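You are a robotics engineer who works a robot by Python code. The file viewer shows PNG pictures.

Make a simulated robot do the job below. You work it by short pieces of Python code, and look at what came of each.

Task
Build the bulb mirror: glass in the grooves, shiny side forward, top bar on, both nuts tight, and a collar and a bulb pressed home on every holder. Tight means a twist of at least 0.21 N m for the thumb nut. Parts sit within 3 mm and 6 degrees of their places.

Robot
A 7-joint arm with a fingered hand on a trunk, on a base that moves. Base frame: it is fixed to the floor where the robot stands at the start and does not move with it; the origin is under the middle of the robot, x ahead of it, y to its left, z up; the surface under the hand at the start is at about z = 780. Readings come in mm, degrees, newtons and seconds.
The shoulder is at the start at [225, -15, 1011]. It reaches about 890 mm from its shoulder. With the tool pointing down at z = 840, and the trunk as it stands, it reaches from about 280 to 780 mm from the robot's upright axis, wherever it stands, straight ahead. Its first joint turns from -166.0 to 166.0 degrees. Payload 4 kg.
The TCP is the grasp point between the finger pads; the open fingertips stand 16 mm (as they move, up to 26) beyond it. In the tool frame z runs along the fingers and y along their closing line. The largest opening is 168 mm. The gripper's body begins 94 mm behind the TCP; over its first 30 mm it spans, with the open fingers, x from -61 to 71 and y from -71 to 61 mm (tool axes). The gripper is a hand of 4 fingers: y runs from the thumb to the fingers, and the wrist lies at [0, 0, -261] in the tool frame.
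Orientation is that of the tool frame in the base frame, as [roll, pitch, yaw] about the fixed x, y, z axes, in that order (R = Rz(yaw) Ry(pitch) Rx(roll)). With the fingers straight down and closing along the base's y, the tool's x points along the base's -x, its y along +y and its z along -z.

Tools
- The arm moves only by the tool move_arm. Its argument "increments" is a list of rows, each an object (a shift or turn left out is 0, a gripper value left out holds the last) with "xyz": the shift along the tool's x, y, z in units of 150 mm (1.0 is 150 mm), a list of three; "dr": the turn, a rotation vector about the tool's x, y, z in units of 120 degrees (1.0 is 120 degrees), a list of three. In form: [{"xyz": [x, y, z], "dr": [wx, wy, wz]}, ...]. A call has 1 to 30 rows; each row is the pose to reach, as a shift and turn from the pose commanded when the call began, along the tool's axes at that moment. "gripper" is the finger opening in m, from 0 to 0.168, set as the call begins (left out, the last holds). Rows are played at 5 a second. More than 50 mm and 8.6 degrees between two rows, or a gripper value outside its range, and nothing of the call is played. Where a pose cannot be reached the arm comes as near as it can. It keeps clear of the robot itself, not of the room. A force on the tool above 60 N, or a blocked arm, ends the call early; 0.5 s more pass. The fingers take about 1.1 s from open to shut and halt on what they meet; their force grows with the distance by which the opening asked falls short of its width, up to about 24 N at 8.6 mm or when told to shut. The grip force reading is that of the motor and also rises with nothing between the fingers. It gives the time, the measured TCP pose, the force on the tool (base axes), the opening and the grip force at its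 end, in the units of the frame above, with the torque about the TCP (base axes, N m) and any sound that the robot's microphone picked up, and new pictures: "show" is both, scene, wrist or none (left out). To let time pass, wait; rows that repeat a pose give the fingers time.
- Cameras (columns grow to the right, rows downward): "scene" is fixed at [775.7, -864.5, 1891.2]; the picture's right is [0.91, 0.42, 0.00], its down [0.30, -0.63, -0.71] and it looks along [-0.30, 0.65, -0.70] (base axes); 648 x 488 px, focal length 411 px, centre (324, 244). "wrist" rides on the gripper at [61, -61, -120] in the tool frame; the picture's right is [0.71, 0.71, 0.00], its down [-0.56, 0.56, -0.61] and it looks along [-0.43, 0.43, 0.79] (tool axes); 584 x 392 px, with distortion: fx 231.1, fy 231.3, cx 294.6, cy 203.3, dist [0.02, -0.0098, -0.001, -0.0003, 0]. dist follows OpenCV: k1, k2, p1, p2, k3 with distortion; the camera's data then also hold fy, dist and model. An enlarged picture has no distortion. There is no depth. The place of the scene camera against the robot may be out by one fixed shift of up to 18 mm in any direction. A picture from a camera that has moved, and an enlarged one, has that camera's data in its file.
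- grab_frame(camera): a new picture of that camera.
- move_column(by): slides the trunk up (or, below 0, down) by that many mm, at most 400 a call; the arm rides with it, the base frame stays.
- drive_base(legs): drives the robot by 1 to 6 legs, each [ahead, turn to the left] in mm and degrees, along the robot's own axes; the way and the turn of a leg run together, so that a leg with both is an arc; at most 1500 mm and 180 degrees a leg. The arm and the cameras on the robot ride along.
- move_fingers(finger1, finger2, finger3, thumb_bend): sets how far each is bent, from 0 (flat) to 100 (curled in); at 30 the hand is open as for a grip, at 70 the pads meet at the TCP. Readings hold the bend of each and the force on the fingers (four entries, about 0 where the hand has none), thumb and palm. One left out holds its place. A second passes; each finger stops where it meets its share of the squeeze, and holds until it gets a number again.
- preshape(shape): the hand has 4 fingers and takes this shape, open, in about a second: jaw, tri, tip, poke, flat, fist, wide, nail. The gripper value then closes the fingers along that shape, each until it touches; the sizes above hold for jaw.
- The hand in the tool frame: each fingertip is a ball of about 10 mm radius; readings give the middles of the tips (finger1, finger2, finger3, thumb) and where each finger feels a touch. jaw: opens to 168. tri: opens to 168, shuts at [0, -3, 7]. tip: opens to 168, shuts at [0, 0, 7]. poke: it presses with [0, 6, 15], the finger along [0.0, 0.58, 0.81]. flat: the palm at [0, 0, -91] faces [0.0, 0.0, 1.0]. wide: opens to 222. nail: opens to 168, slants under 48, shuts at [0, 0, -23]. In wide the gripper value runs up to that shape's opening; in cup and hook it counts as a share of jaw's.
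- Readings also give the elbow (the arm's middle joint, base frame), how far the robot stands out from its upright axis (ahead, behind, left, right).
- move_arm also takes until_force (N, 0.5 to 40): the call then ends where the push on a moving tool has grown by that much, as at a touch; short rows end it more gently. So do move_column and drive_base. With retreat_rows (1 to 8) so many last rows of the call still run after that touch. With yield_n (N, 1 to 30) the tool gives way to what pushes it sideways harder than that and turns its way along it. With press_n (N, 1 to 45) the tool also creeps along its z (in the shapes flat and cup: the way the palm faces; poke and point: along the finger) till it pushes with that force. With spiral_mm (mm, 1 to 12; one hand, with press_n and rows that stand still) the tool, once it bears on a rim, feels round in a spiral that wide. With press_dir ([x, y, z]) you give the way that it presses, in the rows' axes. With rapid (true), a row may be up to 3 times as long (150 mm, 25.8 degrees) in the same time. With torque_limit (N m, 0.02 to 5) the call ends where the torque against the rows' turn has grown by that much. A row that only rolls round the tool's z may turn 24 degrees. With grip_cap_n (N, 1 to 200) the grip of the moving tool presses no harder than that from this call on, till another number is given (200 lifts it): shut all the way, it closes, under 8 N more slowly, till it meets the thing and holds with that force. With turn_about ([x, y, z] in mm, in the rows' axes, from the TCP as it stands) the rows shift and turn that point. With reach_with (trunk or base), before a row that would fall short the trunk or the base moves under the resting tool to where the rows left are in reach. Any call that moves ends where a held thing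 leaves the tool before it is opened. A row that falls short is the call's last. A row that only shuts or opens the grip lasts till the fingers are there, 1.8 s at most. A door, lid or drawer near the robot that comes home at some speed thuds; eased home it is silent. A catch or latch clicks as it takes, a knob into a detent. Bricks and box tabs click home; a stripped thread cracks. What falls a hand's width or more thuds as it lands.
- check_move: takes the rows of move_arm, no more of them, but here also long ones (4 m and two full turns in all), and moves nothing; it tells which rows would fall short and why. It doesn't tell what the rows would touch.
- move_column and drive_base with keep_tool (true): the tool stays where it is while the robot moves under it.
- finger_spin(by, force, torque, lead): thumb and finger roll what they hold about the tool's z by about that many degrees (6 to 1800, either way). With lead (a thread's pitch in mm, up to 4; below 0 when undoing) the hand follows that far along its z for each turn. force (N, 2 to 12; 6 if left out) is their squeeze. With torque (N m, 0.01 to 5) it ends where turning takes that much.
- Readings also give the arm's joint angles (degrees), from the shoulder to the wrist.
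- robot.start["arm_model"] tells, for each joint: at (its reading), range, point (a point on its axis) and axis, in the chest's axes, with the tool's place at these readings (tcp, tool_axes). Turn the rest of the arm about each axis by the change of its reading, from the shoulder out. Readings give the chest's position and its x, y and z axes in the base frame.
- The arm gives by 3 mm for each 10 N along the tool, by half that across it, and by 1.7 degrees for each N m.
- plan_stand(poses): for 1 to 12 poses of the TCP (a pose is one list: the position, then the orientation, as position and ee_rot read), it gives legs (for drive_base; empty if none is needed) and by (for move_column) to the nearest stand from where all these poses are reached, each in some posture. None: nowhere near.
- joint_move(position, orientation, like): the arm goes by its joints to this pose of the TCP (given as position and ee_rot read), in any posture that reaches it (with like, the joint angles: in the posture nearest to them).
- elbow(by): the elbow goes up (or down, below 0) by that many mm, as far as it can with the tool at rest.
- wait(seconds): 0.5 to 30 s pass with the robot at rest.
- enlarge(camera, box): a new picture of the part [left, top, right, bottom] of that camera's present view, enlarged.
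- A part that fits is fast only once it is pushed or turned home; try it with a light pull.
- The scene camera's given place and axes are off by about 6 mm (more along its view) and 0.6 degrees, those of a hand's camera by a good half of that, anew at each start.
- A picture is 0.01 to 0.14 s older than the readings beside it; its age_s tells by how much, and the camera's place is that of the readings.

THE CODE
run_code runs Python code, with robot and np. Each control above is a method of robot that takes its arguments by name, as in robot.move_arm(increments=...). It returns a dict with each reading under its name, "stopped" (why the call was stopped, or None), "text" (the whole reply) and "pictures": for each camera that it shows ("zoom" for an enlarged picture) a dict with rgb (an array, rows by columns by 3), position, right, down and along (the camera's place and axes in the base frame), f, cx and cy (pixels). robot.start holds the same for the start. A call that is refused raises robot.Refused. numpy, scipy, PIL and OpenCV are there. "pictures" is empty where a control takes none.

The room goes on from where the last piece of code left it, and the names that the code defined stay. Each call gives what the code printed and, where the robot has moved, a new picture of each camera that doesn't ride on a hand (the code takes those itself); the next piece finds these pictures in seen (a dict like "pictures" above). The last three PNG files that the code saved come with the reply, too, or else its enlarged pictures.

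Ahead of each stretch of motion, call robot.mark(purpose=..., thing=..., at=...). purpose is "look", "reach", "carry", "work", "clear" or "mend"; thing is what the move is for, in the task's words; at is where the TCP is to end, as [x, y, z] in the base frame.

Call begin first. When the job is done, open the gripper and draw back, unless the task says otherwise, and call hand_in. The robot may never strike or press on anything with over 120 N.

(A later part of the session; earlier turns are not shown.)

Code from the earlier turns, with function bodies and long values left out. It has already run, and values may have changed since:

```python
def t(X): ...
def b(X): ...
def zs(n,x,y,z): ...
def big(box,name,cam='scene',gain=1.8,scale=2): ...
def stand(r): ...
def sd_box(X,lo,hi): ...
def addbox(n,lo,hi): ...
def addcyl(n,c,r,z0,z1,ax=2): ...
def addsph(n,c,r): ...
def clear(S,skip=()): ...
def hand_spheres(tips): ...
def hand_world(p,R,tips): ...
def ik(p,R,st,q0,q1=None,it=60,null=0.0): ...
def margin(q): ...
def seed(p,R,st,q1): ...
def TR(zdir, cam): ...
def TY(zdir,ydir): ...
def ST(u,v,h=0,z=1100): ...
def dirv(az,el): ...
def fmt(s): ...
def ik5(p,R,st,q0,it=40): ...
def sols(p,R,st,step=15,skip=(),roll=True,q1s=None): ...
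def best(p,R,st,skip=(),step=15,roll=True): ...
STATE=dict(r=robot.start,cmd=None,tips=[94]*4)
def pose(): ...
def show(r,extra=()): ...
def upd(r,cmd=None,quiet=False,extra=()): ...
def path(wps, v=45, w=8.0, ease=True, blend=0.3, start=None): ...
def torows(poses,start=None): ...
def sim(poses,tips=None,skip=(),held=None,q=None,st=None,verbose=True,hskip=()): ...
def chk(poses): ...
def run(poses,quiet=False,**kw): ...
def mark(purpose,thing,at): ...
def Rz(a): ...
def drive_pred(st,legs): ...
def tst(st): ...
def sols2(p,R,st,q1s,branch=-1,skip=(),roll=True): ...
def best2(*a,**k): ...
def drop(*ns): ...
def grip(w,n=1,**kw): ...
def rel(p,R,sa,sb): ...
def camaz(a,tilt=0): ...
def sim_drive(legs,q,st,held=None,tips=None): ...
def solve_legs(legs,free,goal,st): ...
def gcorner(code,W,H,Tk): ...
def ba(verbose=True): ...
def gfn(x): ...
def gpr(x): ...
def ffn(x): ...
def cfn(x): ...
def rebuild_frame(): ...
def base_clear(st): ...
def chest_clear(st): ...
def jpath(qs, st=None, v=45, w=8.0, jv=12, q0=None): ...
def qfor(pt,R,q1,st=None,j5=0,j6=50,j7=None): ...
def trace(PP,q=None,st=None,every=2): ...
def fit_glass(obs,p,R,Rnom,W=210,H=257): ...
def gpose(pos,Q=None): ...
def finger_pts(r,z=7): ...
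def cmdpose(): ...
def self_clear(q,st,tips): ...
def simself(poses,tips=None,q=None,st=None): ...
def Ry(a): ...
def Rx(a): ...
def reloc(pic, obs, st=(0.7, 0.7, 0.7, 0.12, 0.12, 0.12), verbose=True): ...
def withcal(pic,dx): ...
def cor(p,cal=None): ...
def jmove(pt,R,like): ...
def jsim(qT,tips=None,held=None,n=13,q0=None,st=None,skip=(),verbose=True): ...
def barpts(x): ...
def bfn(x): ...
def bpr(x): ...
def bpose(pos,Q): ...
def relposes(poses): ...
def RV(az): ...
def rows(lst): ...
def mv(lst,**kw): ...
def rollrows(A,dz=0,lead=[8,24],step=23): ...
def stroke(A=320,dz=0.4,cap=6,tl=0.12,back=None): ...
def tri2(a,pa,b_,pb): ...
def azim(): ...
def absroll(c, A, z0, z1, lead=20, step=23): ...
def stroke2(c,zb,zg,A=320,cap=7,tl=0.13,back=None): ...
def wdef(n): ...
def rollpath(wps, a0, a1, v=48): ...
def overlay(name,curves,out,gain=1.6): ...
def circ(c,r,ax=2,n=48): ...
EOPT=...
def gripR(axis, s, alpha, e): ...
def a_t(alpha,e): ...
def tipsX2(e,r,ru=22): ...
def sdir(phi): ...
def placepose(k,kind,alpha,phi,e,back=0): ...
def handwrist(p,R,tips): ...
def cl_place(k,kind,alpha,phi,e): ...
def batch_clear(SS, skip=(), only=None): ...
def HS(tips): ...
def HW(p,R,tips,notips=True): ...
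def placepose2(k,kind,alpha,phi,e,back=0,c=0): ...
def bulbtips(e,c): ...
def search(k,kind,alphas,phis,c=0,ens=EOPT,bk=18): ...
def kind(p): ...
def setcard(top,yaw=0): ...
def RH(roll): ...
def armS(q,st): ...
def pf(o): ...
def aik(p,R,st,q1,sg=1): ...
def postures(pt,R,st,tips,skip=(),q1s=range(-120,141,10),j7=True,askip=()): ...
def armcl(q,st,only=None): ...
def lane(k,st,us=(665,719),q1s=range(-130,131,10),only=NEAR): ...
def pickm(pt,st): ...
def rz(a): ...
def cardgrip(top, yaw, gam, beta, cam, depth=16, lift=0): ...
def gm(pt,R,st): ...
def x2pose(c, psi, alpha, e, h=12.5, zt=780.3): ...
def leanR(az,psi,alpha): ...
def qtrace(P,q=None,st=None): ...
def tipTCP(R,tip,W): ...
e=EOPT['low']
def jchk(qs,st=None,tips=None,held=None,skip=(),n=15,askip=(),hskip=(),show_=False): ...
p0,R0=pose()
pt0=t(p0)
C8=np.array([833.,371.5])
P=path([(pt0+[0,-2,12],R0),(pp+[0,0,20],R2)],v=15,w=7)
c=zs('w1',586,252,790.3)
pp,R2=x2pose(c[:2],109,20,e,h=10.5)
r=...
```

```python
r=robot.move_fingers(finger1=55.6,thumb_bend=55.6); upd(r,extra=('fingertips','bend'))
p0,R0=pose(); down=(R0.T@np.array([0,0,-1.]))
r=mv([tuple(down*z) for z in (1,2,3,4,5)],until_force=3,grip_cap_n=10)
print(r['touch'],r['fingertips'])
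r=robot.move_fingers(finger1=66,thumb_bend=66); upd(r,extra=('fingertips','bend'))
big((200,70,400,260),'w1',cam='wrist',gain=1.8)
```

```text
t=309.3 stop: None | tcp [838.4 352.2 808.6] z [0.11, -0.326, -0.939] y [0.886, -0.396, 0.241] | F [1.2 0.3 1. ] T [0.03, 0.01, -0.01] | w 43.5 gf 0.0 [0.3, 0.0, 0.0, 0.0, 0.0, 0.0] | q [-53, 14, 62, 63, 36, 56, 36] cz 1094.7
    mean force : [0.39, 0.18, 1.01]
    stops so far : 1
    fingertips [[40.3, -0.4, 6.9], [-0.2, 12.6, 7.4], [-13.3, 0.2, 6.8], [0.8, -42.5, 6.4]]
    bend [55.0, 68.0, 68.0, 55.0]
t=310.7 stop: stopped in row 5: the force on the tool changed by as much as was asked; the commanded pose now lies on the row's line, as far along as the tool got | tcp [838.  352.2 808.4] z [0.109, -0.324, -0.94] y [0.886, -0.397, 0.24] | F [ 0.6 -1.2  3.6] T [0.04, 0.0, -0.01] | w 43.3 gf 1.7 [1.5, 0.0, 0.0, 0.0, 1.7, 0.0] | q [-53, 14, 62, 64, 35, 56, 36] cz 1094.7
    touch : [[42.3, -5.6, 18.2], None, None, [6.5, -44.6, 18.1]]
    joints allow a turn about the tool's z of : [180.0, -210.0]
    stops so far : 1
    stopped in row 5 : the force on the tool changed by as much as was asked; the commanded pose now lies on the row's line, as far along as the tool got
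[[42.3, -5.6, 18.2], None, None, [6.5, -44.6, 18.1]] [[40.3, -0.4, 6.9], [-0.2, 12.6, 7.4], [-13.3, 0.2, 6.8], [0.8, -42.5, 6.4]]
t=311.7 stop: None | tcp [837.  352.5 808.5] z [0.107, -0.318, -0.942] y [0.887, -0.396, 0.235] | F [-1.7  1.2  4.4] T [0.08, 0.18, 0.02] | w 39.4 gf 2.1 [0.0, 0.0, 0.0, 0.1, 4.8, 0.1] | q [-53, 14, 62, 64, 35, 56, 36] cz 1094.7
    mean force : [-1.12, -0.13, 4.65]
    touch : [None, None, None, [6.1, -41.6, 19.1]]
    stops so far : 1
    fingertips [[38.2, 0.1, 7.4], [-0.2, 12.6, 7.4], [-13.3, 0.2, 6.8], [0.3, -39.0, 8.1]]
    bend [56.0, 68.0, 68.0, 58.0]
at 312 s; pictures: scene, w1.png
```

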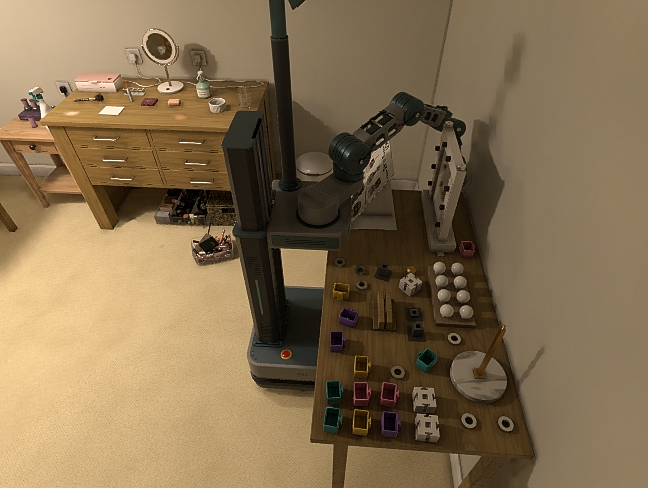

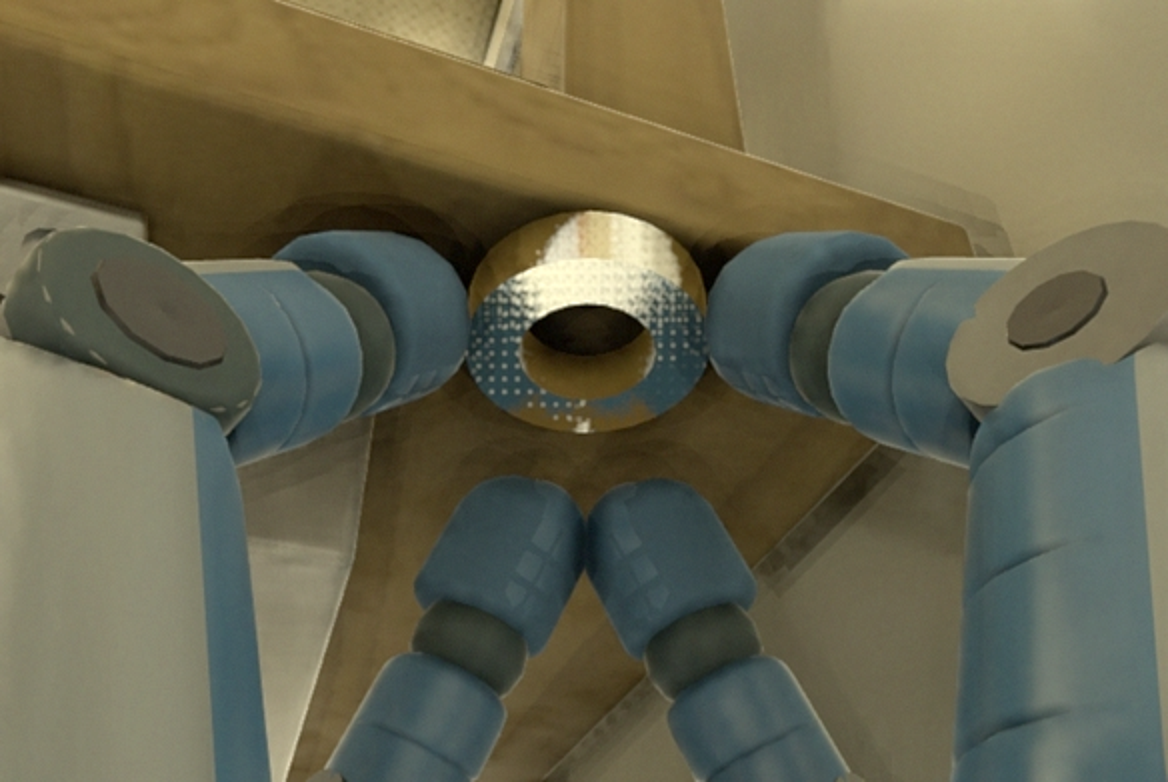

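```python
r=robot.wait(seconds=1.5); upd(r,extra=('fingertips','bend'))
big((200,70,400,260),'w1',cam='wrist',gain=1.8)
```

```text
t=313.2 stop: None | tcp [837.1 352.3 808.5] z [0.108, -0.317, -0.942] y [0.887, -0.397, 0.235] | F [-1.9  0.7  4.2] T [0.08, 0.18, 0.0] | w 39.4 gf 2.4 [0.0, 0.0, 0.0, 0.0, 4.8, 0.1] | q [-53, 14, 62, 64, 35, 56, 36] cz 1094.7
    mean force : [-1.97, -0.19, 4.72]
    touch : [None, None, None, [6.4, -40.8, 19.3]]
    stops so far : 1
    fingertips [[38.2, 0.1, 7.4], [-0.2, 12.6, 7.4], [-13.3, 0.2, 6.8], [0.3, -39.0, 8.1]]
    bend [56.0, 68.0, 68.0, 58.0]
at 313 s; pictures: scene, w1.png
```

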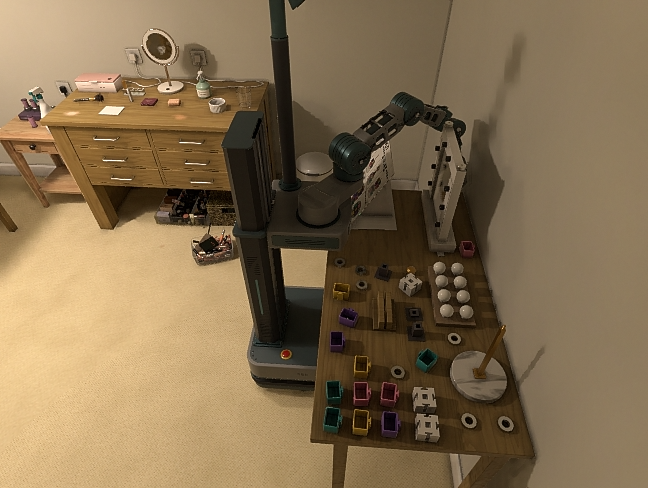

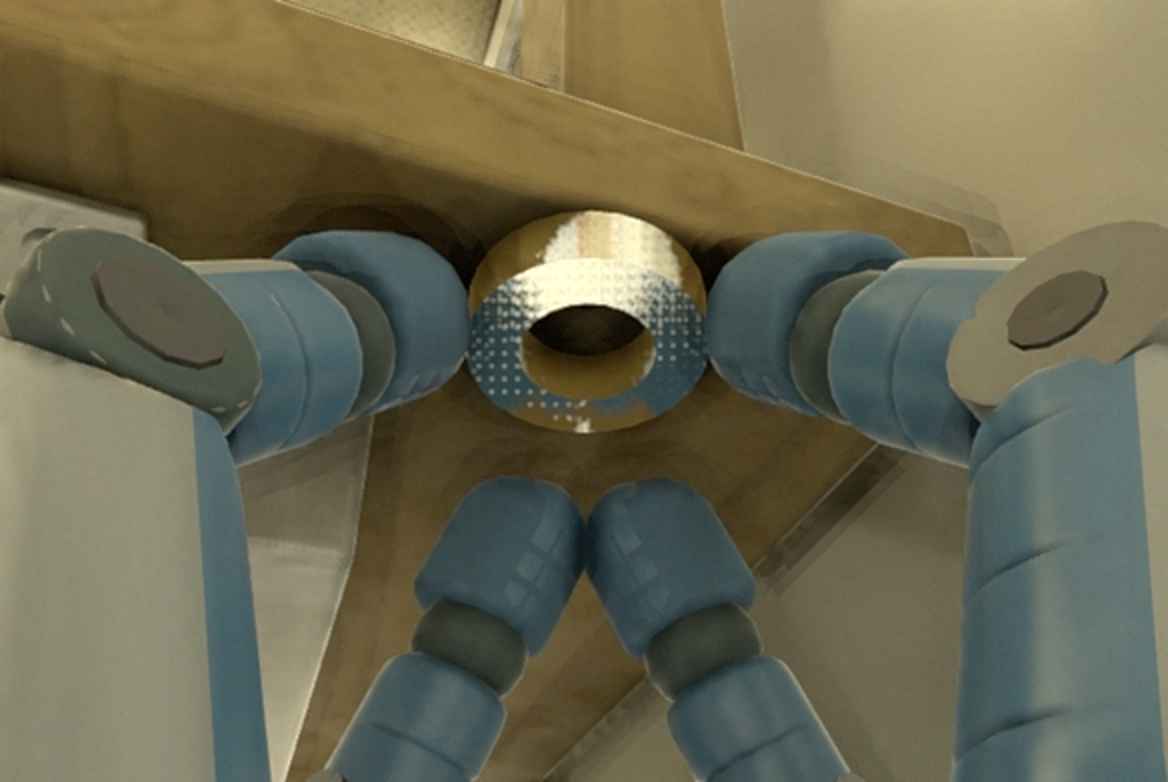

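```python
p0,R0=pose(); down=(R0.T@np.array([0,0,-1.]))
r=mv([(0,0,0)]*4,gripper=0.0,grip_cap_n=12,press_n=1.5,press_dir=down.tolist()); print(r['fingertips'])
big((200,70,400,260),'w1',cam='wrist',gain=1.8)
```

```text
t=314.5 stop: None | tcp [838.6 352.9 809.6] z [0.112, -0.322, -0.94] y [0.885, -0.397, 0.241] | F [-0.3  0.4  4.5] T [0.06, 0.1, 0.01] | w 29.0 gf 7.6 [6.7, 0.0, 0.1, 0.0, 8.5, 0.0] | q [-53, 14, 62, 64, 35, 56, 36] cz 1094.8
    mean force : [-0.14, 0.48, 2.28]
    touch : [[26.8, -4.3, 8.9], None, None, [4.6, -28.2, 14.8]]
    joints allow a turn about the tool's z of : [180.0, -210.0]
    stops so far : 1
[[32.3, -0.3, 6.1], [0.2, 10.6, 7.1], [-8.7, 0.0, 7.2], [0.5, -27.1, 6.3]]
at 315 s; pictures: scene, w1.png
```

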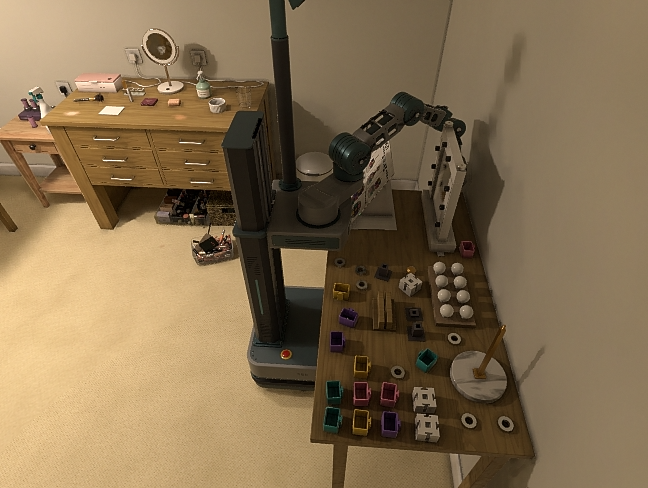

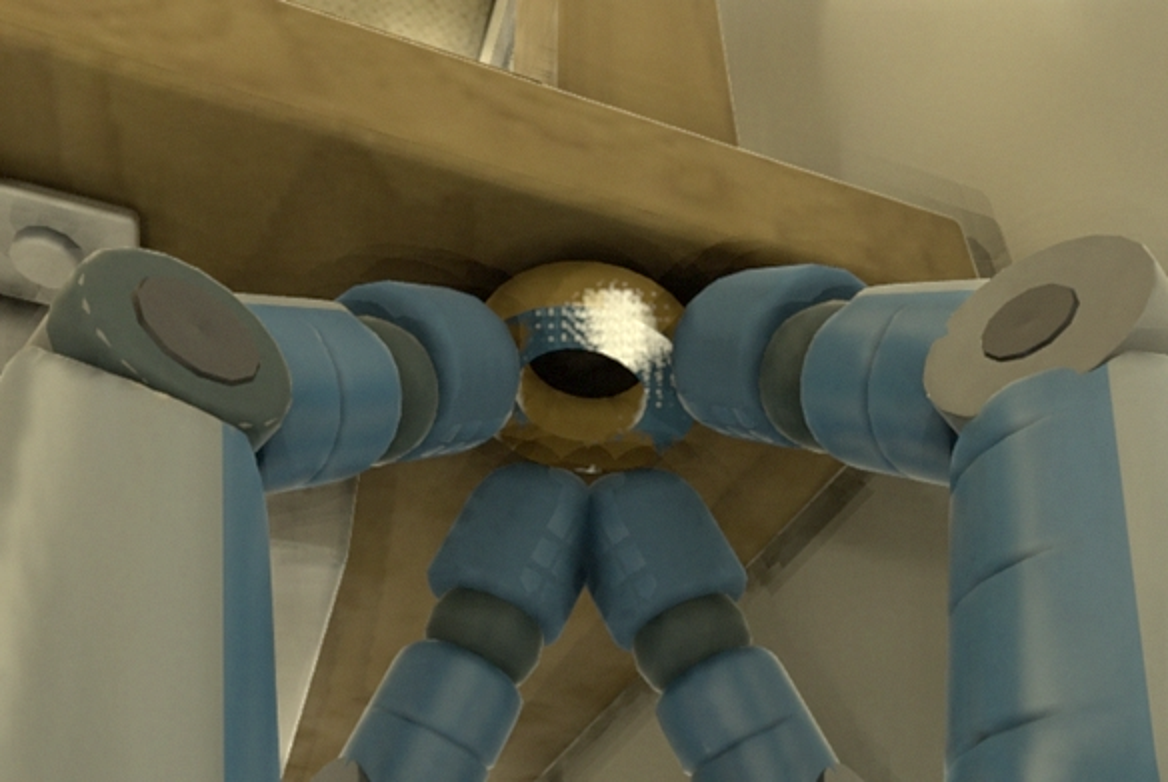

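```python
st=stand(STATE['r']); e=EOPT['low']
cn=zs('w1',583,391,790.3); print('collar',cn,'edge',zs('w1',200,95,780.3),zs('w1',900,262,780.3),'tab',zs('w1',138,215,783))
def presspose(c,psi,alpha,inn=12.0,h=10.3):
    s=-np.array([np.cos(np.radians(psi)),np.sin(np.radians(psi)),0]); R=gripR((0,0,-1),s,alpha,e)
    W=np.array([c[0],c[1],790.3+h])+inn*s
    return tipTCP(R,8.5*e+np.array([0,0,6.5]),W),R
way=[(834,365),(805,377),(786,387),(715,387),(688,376),(668,360)]
for psi,alpha in ((105,22),(100,25),(95,22)):
    print(psi,alpha)
    pp,R3=presspose(way[0],psi,alpha)
    P0=path([(pp+[0,0,12],R3),(pp,R3)],v=15,w=7)
    P=path([(presspose(c,psi,alpha)[0],R3) for c in way[1:]],v=12,w=8,start=P0[-1])
    sim(P0+P,tips=[12]*4,skip=('c8',)); Q,er=qtrace(P0+P); print(Q[::4].round().astype(int).tolist())
    print([clear(HW(p,R,[12]*4)[:45],skip=('c8','table'))[0] for p,R in P[::3]])
```

```text
collar [836.  361.4 790.3] edge [774.4 387.9 780.3] [875.6 393.8 780.3] tab [767.  368.1 783. ]
105 22
sim rows 21 err 0.0002 margin 42 arm (16.1, 'card', 18, 20) hand (-7.0, 'fbase', 26, 6) held  q [-74, 29, 43, 104, 26, 42, 59]
[[-53, 14, 62, 64, 35, 56, 36], [-51, 11, 65, 59, 41, 59, 36], [-57, 15, 61, 68, 37, 57, 42], [-64, 20, 55, 79, 33, 52, 49], [-70, 24, 49, 91, 29, 48, 55], [-74, 29, 43, 103, 26, 43, 59]]
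[(8.5, 'fbase', 25), (-4.7, 'fbase', 25), (-0.2, 'fbase', 25), (-0.2, 'fbase', 25), (1.3, 'fbase', 15), (7.3, 'fbase', 15)]
100 25
sim rows 22 err 0.0044 margin 0 arm (-21.2, 'card', 15, 21) hand (-9.4, 'fbase', 26, 7) held  q [8, -85, 80, 34, 84, 80, 30]
[[-53, 14, 62, 64, 35, 56, 36], [-42, -5, 75, 42, 62, 67, 25], [-32, -22, 81, 32, 75, 72, 17], [-22, -40, 82, 30, 84, 75, 16], [-9, -61, 81, 32, 84, 78, 23], [5, -80, 80, 34, 84, 80, 29]]
[(5.8, 'fbase', 25), (-2.9, 'fbase', 25), (2.2, 'fbase', 25), (2.2, 'fbase', 25), (1.0, 'fbase', 15), (10.0, 'fbase', 15)]
95 22
sim rows 22 err 0.0002 margin 34 arm (19.4, 'card', 18, 21) hand (-9.4, 'fbase', 26, 7) held  q [-81, 39, 46, 96, 27, 48, 63]
[[-53, 14, 62, 64, 35, 56, 36], [-47, 4, 70, 49, 50, 67, 37], [-55, 13, 66, 57, 43, 64, 44], [-65, 23, 60, 69, 36, 60, 52], [-73, 30, 54, 80, 31, 55, 58], [-79, 37, 48, 93, 27, 50, 63]]
[(3.0, 'fbase', 25), (-3.7, 'fbase', 25), (1.7, 'fbase', 25), (1.7, 'fbase', 25), (-2.1, 'fbase', 15), (11.9, 'fbase', 15)]
at 315 s; pictures: none, as the robot has not moved
```

```python
mark('mend','collar behind the frame',(842,345,812))
p0,R0=pose(); pt0=t(p0)
for psi,alpha in ((108,22),(112,23)):
    pp,R3=presspose((836,362),psi,alpha,inn=8)
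    P0=path([(pp+[0,0,10],R3),(pp,R3)],v=15,w=7)
    P=path([(presspose(c,psi,alpha,inn=8)[0],R3) for c in [(830,387),(712,387),(690,378),(670,360)]],v=12,w=8,start=P0[-1],blend=0.15)
    sim(P0+P,tips=[11]*4,skip=('c8',)); Q,er=qtrace(P0+P); print(Q[::4].round().astype(int).tolist())
    print([clear(hand_world(p,R,[11]*4),skip=('c8','table'))[0][0] for p,R in P0+P])
pp,R3=presspose((836,362),110,22,inn=8)
r=run(path([(pt0+[0,0,9],R0)],v=6,w=7))
big((200,70,400,260),'w1',cam='wrist',gain=1.8)
```

```text
sim rows 21 err 0.0001 margin 40 arm (14.6, 'card', 18, 20) hand (1.4, 'fbase', 15, 18) held  q [-73, 28, 42, 104, 26, 41, 57]
[[-53, 14, 62, 64, 35, 56, 36], [-52, 10, 65, 60, 41, 58, 34], [-56, 13, 62, 65, 38, 57, 39], [-63, 19, 55, 80, 32, 51, 47], [-69, 23, 49, 91, 29, 47, 53], [-73, 27, 43, 103, 26, 42, 57]]
[8.8, 8.5, 8.5, 9.7, 12.0, 12.3, 4.9, 3.4, 3.4, 3.4, 3.4, 3.4, 3.4, 3.4, 3.4, 6.1, 7.1, 2.8, 1.4, 6.2, 8.8]
sim rows 22 err 0.0001 margin 41 arm (10.1, 'card', 18, 21) hand (1.6, 'fbase', 15, 19) held  q [-72, 25, 42, 106, 27, 39, 54]
[[-53, 14, 62, 64, 35, 56, 36], [-52, 11, 63, 63, 40, 55, 32], [-54, 10, 64, 62, 41, 56, 34], [-61, 16, 56, 78, 34, 51, 42], [-67, 20, 50, 90, 31, 46, 49], [-72, 24, 44, 102, 28, 41, 53]]
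[8.7, 7.7, 7.7, 7.7, 8.9, 11.2, 13.9, 5.8, 3.4, 3.4, 3.4, 3.4, 3.4, 3.4, 3.4, 3.4, 5.4, 8.7, 4.1, 1.6, 5.2, 7.8]
t=315.8 stop: None | tcp [837.3 352.3 816.4] z [0.114, -0.322, -0.94] y [0.885, -0.397, 0.243] | F [ 0.1 -0.1  0.2] T [0.01, -0.03, 0.0] | w 25.7 gf 5.5 [0.0, 0.1, 0.0, 0.0, 3.3, 0.0] | q [-53, 14, 61, 64, 36, 56, 36] cz 1094.7
    touch : [None, None, None, [4.0, -23.0, 13.9]]
    joints allow a turn about the tool's z of : [180.0, -210.0]
    stops so far : 1
at 316 s; pictures: scene, w1.png
```

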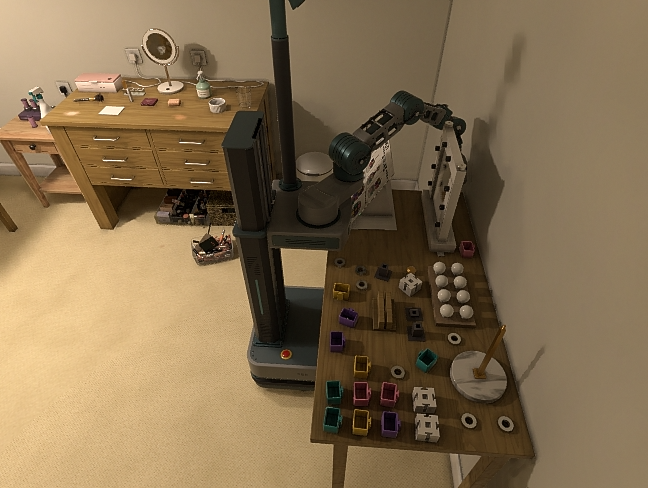

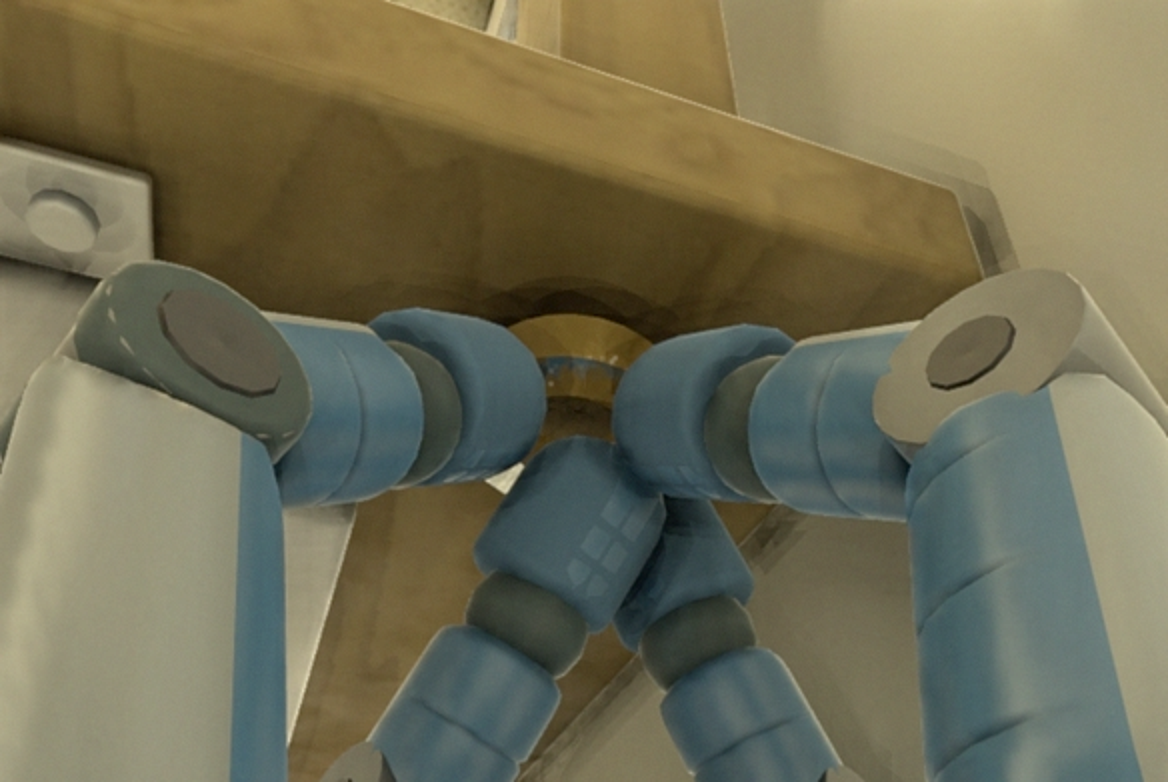

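```python
print(STATE['r']['fingertips'])
p0,R0=pose(); pt0=t(p0)
r=run(path([(pt0+[-2,3,14],R0)],v=6,w=7),gripper=0.024); print(r['fingertips'])
big((200,70,400,260),'w1',cam='wrist',gain=1.8)
```

```text
[[20.0, -0.1, 2.1], [-0.4, 12.9, 7.7], [3.9, 0.4, -0.4], [0.1, -22.9, 3.8]]
t=316.7 stop: stopped in row 2: the held thing left the tool; the commanded pose is now the measured one | tcp [838.5 350.8 817.2] z [0.112, -0.324, -0.939] y [0.885, -0.398, 0.243] | F [ 1.1  0.  -0.8] T [0.0, 0.01, -0.02] | w 24.7 gf 0.1 [0.0, 0.1, 0.0, 0.1, 0.1, 0.1] | q [-53, 14, 61, 64, 36, 57, 36] cz 1094.7
    joints allow a turn about the tool's z of : [180.0, -210.0]
    stops so far : 1
    stopped in row 2 : the held thing left the tool; the commanded pose is now the measured one
[[21.0, 0.1, 6.0], [0.1, 21.3, 7.4], [-21.6, -0.7, 5.9], [0.4, -21.4, 5.8]]
at 317 s; pictures: scene, w1.png
```

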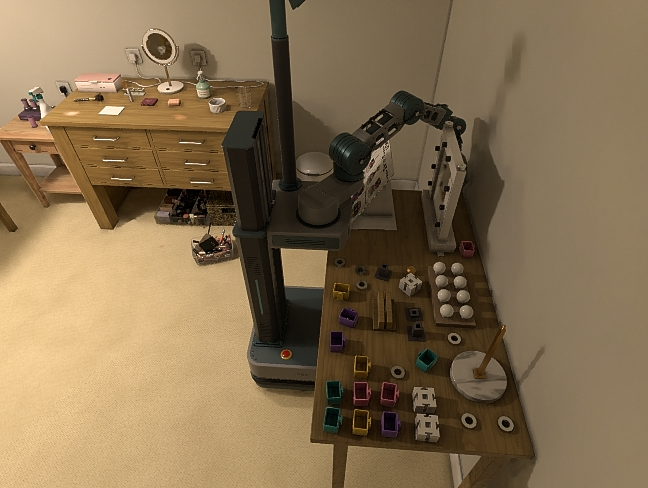

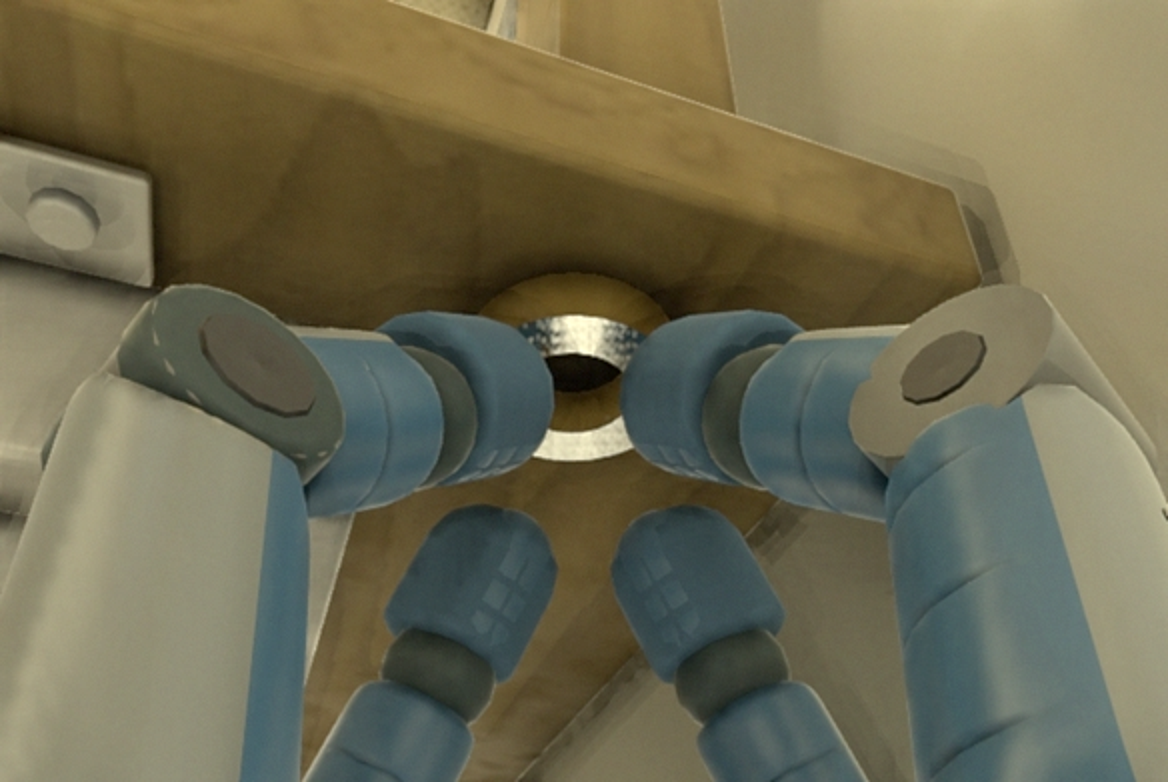

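```python
a_=zs('w1',578,314,790.3); b_=zs('w1',578,462,790.3); print(a_,b_,np.linalg.norm(a_-b_)); cn=(a_+b_)/2; print(cn)
overlay('w1',[(circ(cn,19.1),'red'),(circ(cn,10.4),'red'),(circ(cn-[0,0,10],19.1),'lime'),([(700,389,780.3),(896,389,780.3),(896,300,780.3)],'cyan'),([(740,366,783),(764.5,366,783),(764.5,344,783)],'cyan')],'o1.png',gain=1.9)
```

```text
[832.1 368.4 790.3] [845.2 332.1 790.3] 38.57400275793551
[838.7 350.3 790.3]
at 317 s; pictures: o1.png
```

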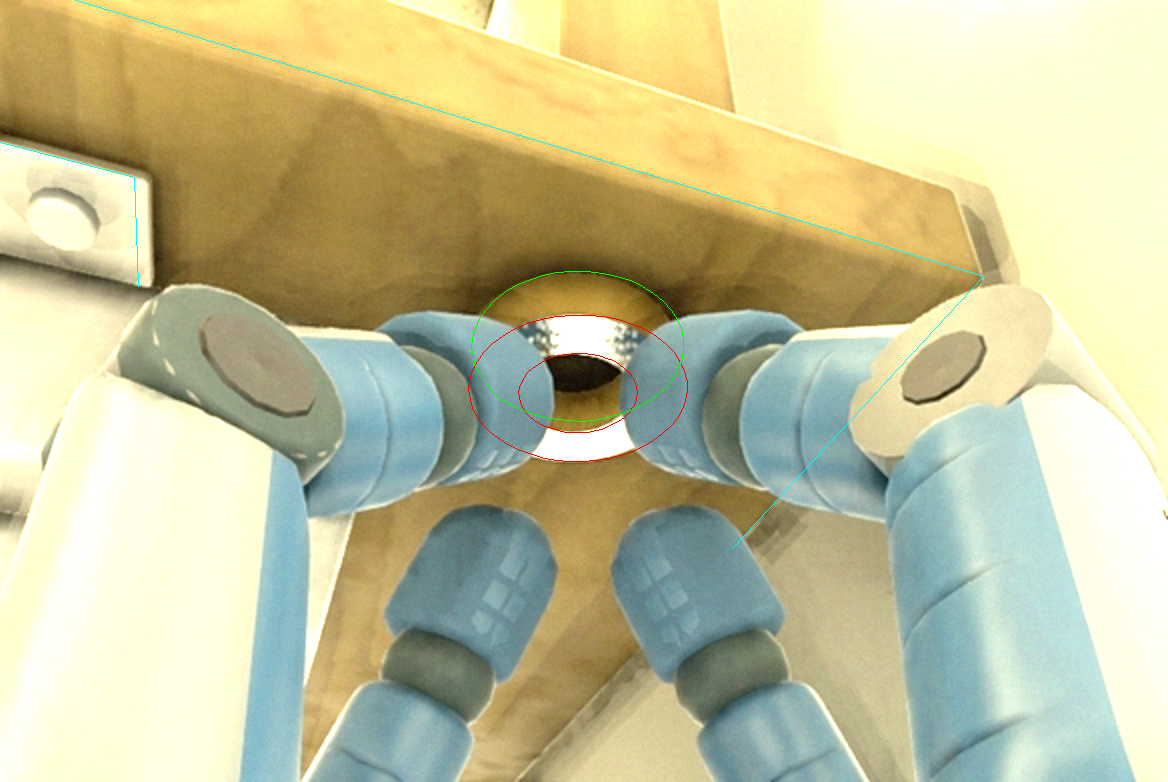

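```python
C8=cn[:2]; addcyl('c8',C8,19.2,780,790.3)
pp,R3=presspose(C8,108,22,inn=9.5); print(pp,clear(hand_world(b(pp),R3,[12]*4),skip=('c8','table'))[:2])
mark('reach','collar behind the frame',pp)
r=run(path([(pp+[0,3,9],R3),(pp+[0,0,4],R3)],v=8,w=7),gripper=0.005); STATE['tips']=[12]*4
print(r['fingertips'])
r=run(path([(pp+[0,0,-6],R3)],v=1.5,w=8,ease=False),until_force=3)
print(r['touch'])
big((200,70,400,260),'w1',cam='wrist',gain=1.8)
```

```text
[843.3 336.1 809.8] [(4.6, 'wall', 13), (5.1, 'fbase', 34)]
t=318.2 stop: None | tcp [843.5 336.9 813.8] z [0.117, -0.357, -0.927] y [0.876, -0.402, 0.266] | F [-0.  -0.9 -0.5] T [0.0, 0.0, -0.01] | w 6.0 gf 0.1 [0.1, 0.0, 0.0, 0.0, 0.1, 0.0] | q [-52, 13, 62, 64, 39, 56, 34] cz 1094.7
    joints allow a turn about the tool's z of : [180.0, -210.0]
    stops so far : 1
[[11.6, 0.4, 5.5], [0.3, 11.2, 7.2], [-11.3, -0.2, 5.5], [0.0, -11.9, 6.0]]
t=319.7 stop: stopped in row 5: the force on the tool changed by as much as was asked; the commanded pose now lies on the row's line, as far along as the tool got | tcp [842.6 337.2 812.8] z [0.118, -0.355, -0.927] y [0.876, -0.402, 0.266] | F [-0.6 -0.1  1. ] T [-0.01, -0.04, 0.02] | w 5.1 gf 0.1 [2.5, 0.1, 0.0, 0.0, 0.1, 0.1] | q [-52, 13, 62, 64, 38, 56, 34] cz 1094.7
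    touch : [[9.6, -2.9, 13.3], None, None, None]
    joints allow a turn about the tool's z of : [180.0, -210.0]
    stops so far : 1
    stopped in row 5 : the force on the tool changed by as much as was asked; the commanded pose now lies on the row's line, as far along as the tool got
[[9.6, -2.9, 13.3], None, None, None]
at 320 s; pictures: scene, w1.png
```

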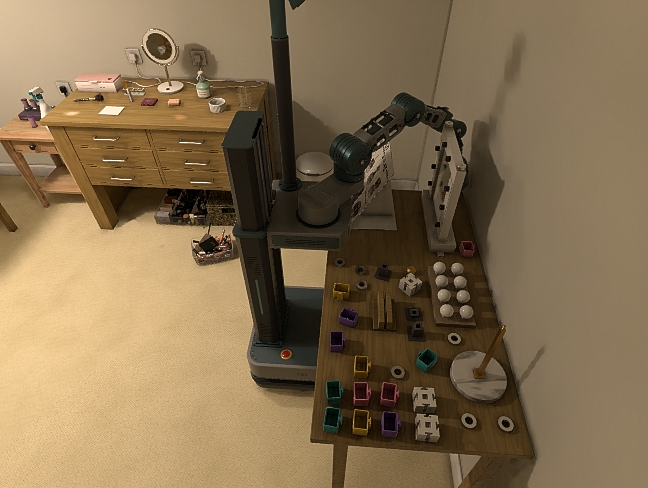

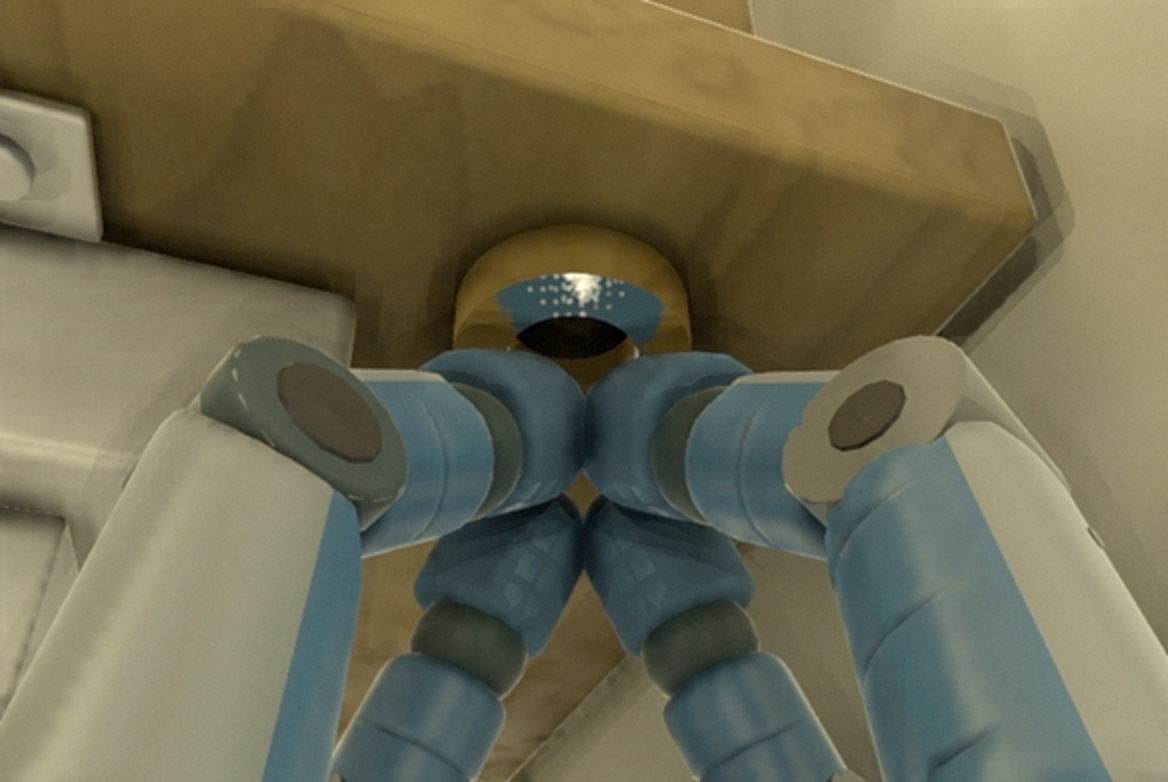

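```python
p0,R0=pose(); pt0=t(p0); down=(R0.T@np.array([0,0,-1.])).tolist()
mark('work','collar behind the frame',(675,347,811))
P=path([(pt0+[-2,14,-1],R0),(pt0+[-10,31,-1],R0),(pt0+[-22,34.5,-1],R0)],v=8,w=8,blend=0.2); sim(P,tips=[12]*4,skip=('c8',))
r=run(P,press_n=5,press_dir=down)
print(r['touch'])
big((170,70,400,260),'w1',cam='wrist',gain=1.8)
```

```text
sim rows 8 err 0.0001 margin 42 arm (35.0, 'bar', 14, 0) hand (2.9, 'fbase', 25, 7) held  q [-54, 10, 64, 62, 40, 58, 37]
t=321.9 stop: None | tcp [820.7 371.4 808.7] z [0.12, -0.356, -0.927] y [0.876, -0.402, 0.267] | F [ 0.8 -0.3  4.8] T [0.03, -0.03, 0.0] | w 5.2 gf 0.0 [5.5, 0.0, 0.0, 0.1, 4.3, 0.0] | q [-53, 10, 64, 61, 40, 58, 37] cz 1094.7
    touch : [[10.9, -2.3, 12.4], None, None, [2.3, -11.3, 10.8]]
    joints allow a turn about the tool's z of : [170.0, -210.0]
    stops so far : 1
[[10.9, -2.3, 12.4], None, None, [2.3, -11.3, 10.8]]
at 322 s; pictures: scene, w1.png
```

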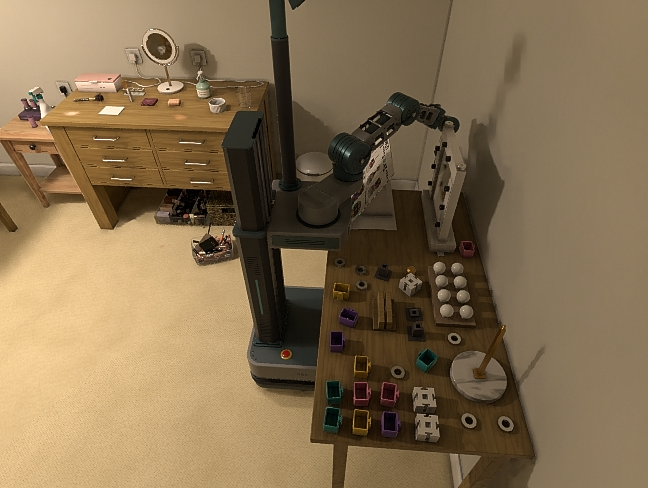

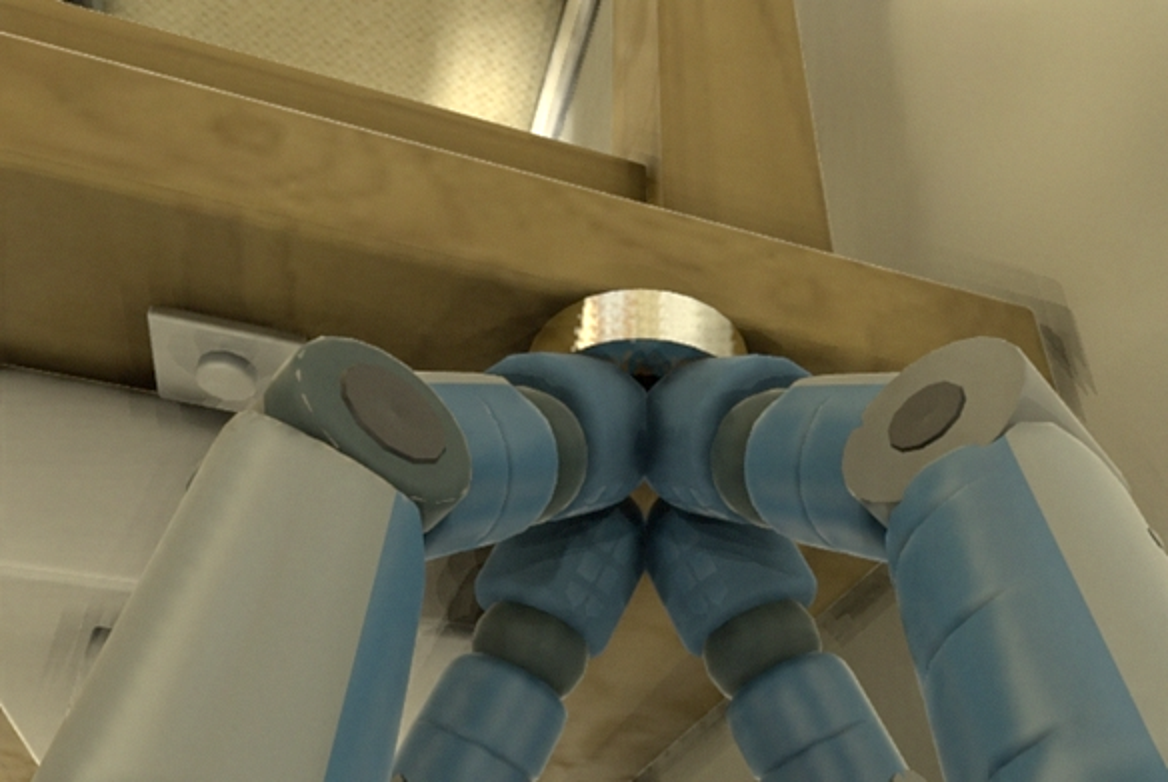

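```python
def fitring(name,pts_top,pts_bot,c0,z=790.3,r=19.1):
    from scipy.optimize import least_squares
    X=[zs(name,*p,z)[:2] for p in pts_top]+[zs(name,*p,z-10)[:2] for p in pts_bot]
    s=least_squares(lambda c:[np.linalg.norm(x-c)-r for x in X],c0); return s.x,np.round(s.fun,1)
c,res=fitring('w1',[(640,340),(585,349),(700,349)],[(640,289),(580,303),(700,301),(545,325),(735,325)],np.array([817,378.])); print(c,res)
print('tab',zs('w1',149,307,783),zs('w1',300,336,783),'edge',zs('w1',20,168,780.3),zs('w1',400,250,780.3))
p0,R0=pose(); print('tips',[t(p0+R0@np.array(f)).round(1) for f in STATE['r']['fingertips']])
cn=np.array([*c,790.3])
overlay('w1',[(circ(cn,19.1),'red'),(circ(cn,10.4),'red'),(circ(cn-[0,0,10],19.1),'lime'),([(700,389,780.3),(896,389,780.3),(896,300,780.3)],'cyan'),([(740,344,783),(740,366,783),(764.5,366,783),(764.5,344,783)],'cyan')],'o1.png',gain=1.9)
```

```text
[819.8 373.1] [-0.3 -0.2 -0.1  0.3 -0.1  0.1  0.2  0. ]
tab [741.4 367.  783. ] [763.9 367.4 783. ] edge [726.5 386.7 780.3] [777.2 388.  780.3]
tips [array([826.7, 379.4, 800.4]), array([833.7, 363.6, 805.8]), array([815.6, 358.2, 805.7]), array([811.1, 373.2, 799.1])]
at 322 s; pictures: o1.png
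```

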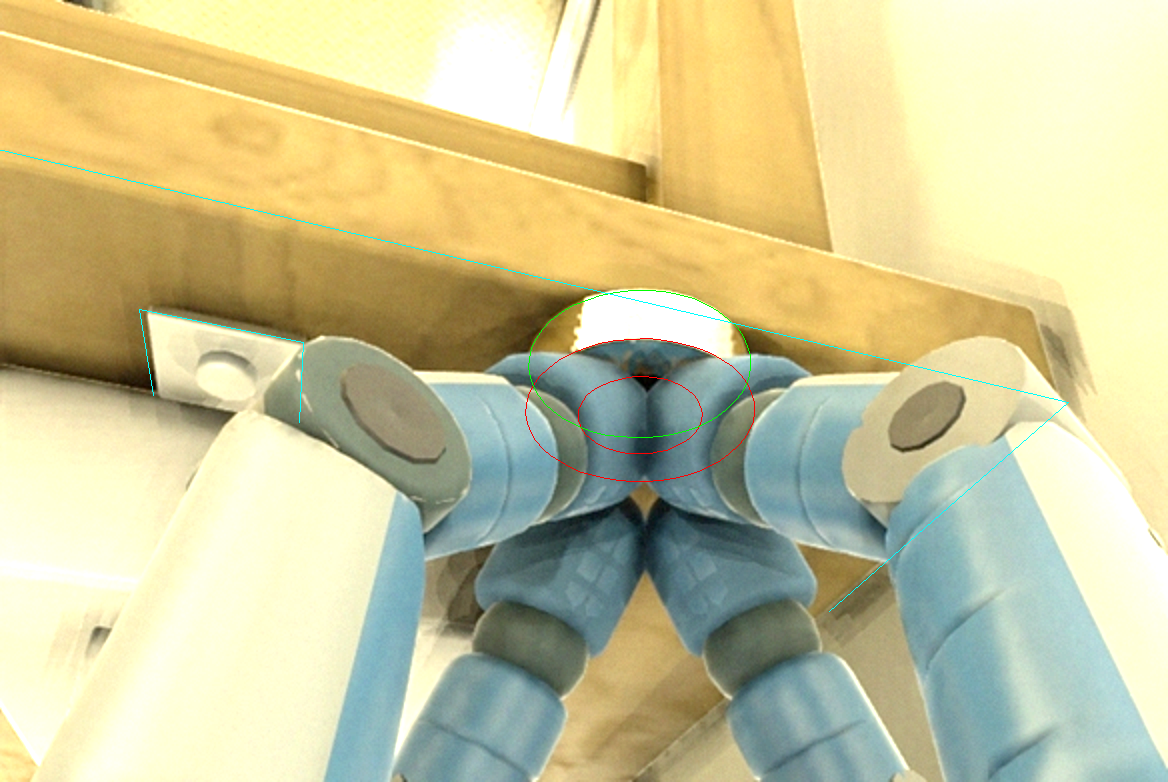

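```python
st=stand(STATE['r'])
def edgepose(c,psi,alpha,az,r=26,h=11.2):
    R=leanR(az,psi,alpha)
    F=[np.array([x,y,6.5]) for x,y in ((r,0),(0,r),(-r,0),(0,-r))]
    zs_=sorted([(R@f)[2] for f in F]); mid=R@np.array([0,0,6.5])
    p=b(np.array([c[0],c[1],0.]))-mid; p[2]=780.3+h-zs_[2]
    return t(p),R
for az,psi,al in ((90,90,16),(85,88,16),(85,90,18),(82,85,16)):
    pe,RE=edgepose((817,381.5),psi,al,az)
    o=postures(pe,RE,st,[33]*4,skip=('c8','table'),q1s=range(-70,-39,10))
    print(az,psi,al,pe.round(1),[clear(hand_world(b(pe),RE,[r_]*4),skip=('c8','table'))[0] for r_ in (33,26)],pf(o[0]) if o else None)
    print('   tips',[t(b(pe)+RE@np.array([x,y,6.5])).round(1).tolist() for x,y in ((25,0),(0,26),(-26,0),(0,-25))])
p0,R0=pose(); pt0=t(p0)
r=run(path([(pt0+[-2.5,4,0],R0)],v=2,w=8,ease=False)); print(r['touch'])
big((170,70,400,260),'w1',cam='wrist',gain=1.8)
```

```text
90 90 16 [817.  383.3 792.7] [(1.2, 'fbase', 24), (2.9, 'fbase', 24)] q[-60, 22, 71, 49, 33, 67, 53] arm 35 card self 216 marg 47 hand 1 fbase
   tips [[834.7, 398.5, 781.6], [835.4, 363.8, 791.5], [798.6, 363.8, 791.5], [799.3, 398.5, 781.6]]
85 88 16 [817.1 383.3 793. ] [(3.7, 'fbase', 24), (5.6, 'fbase', 24)] q[-60, 22, 72, 47, 35, 68, 57] arm 32 card self 214 marg 45 hand 4 fbase
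   tips [[836.1, 396.9, 782.1], [833.7, 362.3, 792.0], [797.1, 365.5, 791.5], [800.9, 399.9, 781.6]]
85 90 18 [817.  383.5 792.5] [(4.9, 'fbase', 24), (6.9, 'fbase', 24)] q[-50, 8, 70, 51, 36, 67, 60] arm 35 card self 214 marg 48 hand 5 fbase
   tips [[836.2, 396.8, 781.4], [833.7, 362.6, 792.5], [797.1, 365.6, 791.5], [800.9, 399.7, 780.4]]
82 85 16 [817.2 383.3 793. ] [(5.6, 'fbase', 24), (7.5, 'fbase', 24)] q[-50, 10, 68, 54, 30, 67, 67] arm 28 wall self 219 marg 48 hand 6 fbase
   tips [[836.9, 395.9, 782.1], [832.7, 361.5, 792.0], [796.3, 366.5, 791.5], [801.9, 400.7, 781.6]]
t=323.3 stop: None | tcp [820.  374.7 809.5] z [0.12, -0.356, -0.927] y [0.876, -0.402, 0.267] | F [ 0.9 -0.2  4.7] T [-0.01, -0.04, -0.01] | w 5.0 gf 0.1 [6.4, 0.0, 0.0, 0.0, 3.4, 0.0] | q [-54, 10, 64, 61, 40, 58, 37] cz 1094.7
    touch : [[10.8, -0.9, 12.3], None, None, [4.2, -11.7, 10.0]]
    joints allow a turn about the tool's z of : [170.0, -210.0]
    stops so far : 1
[[10.8, -0.9, 12.3], None, None, [4.2, -11.7, 10.0]]
at 323 s; pictures: scene, w1.png
```

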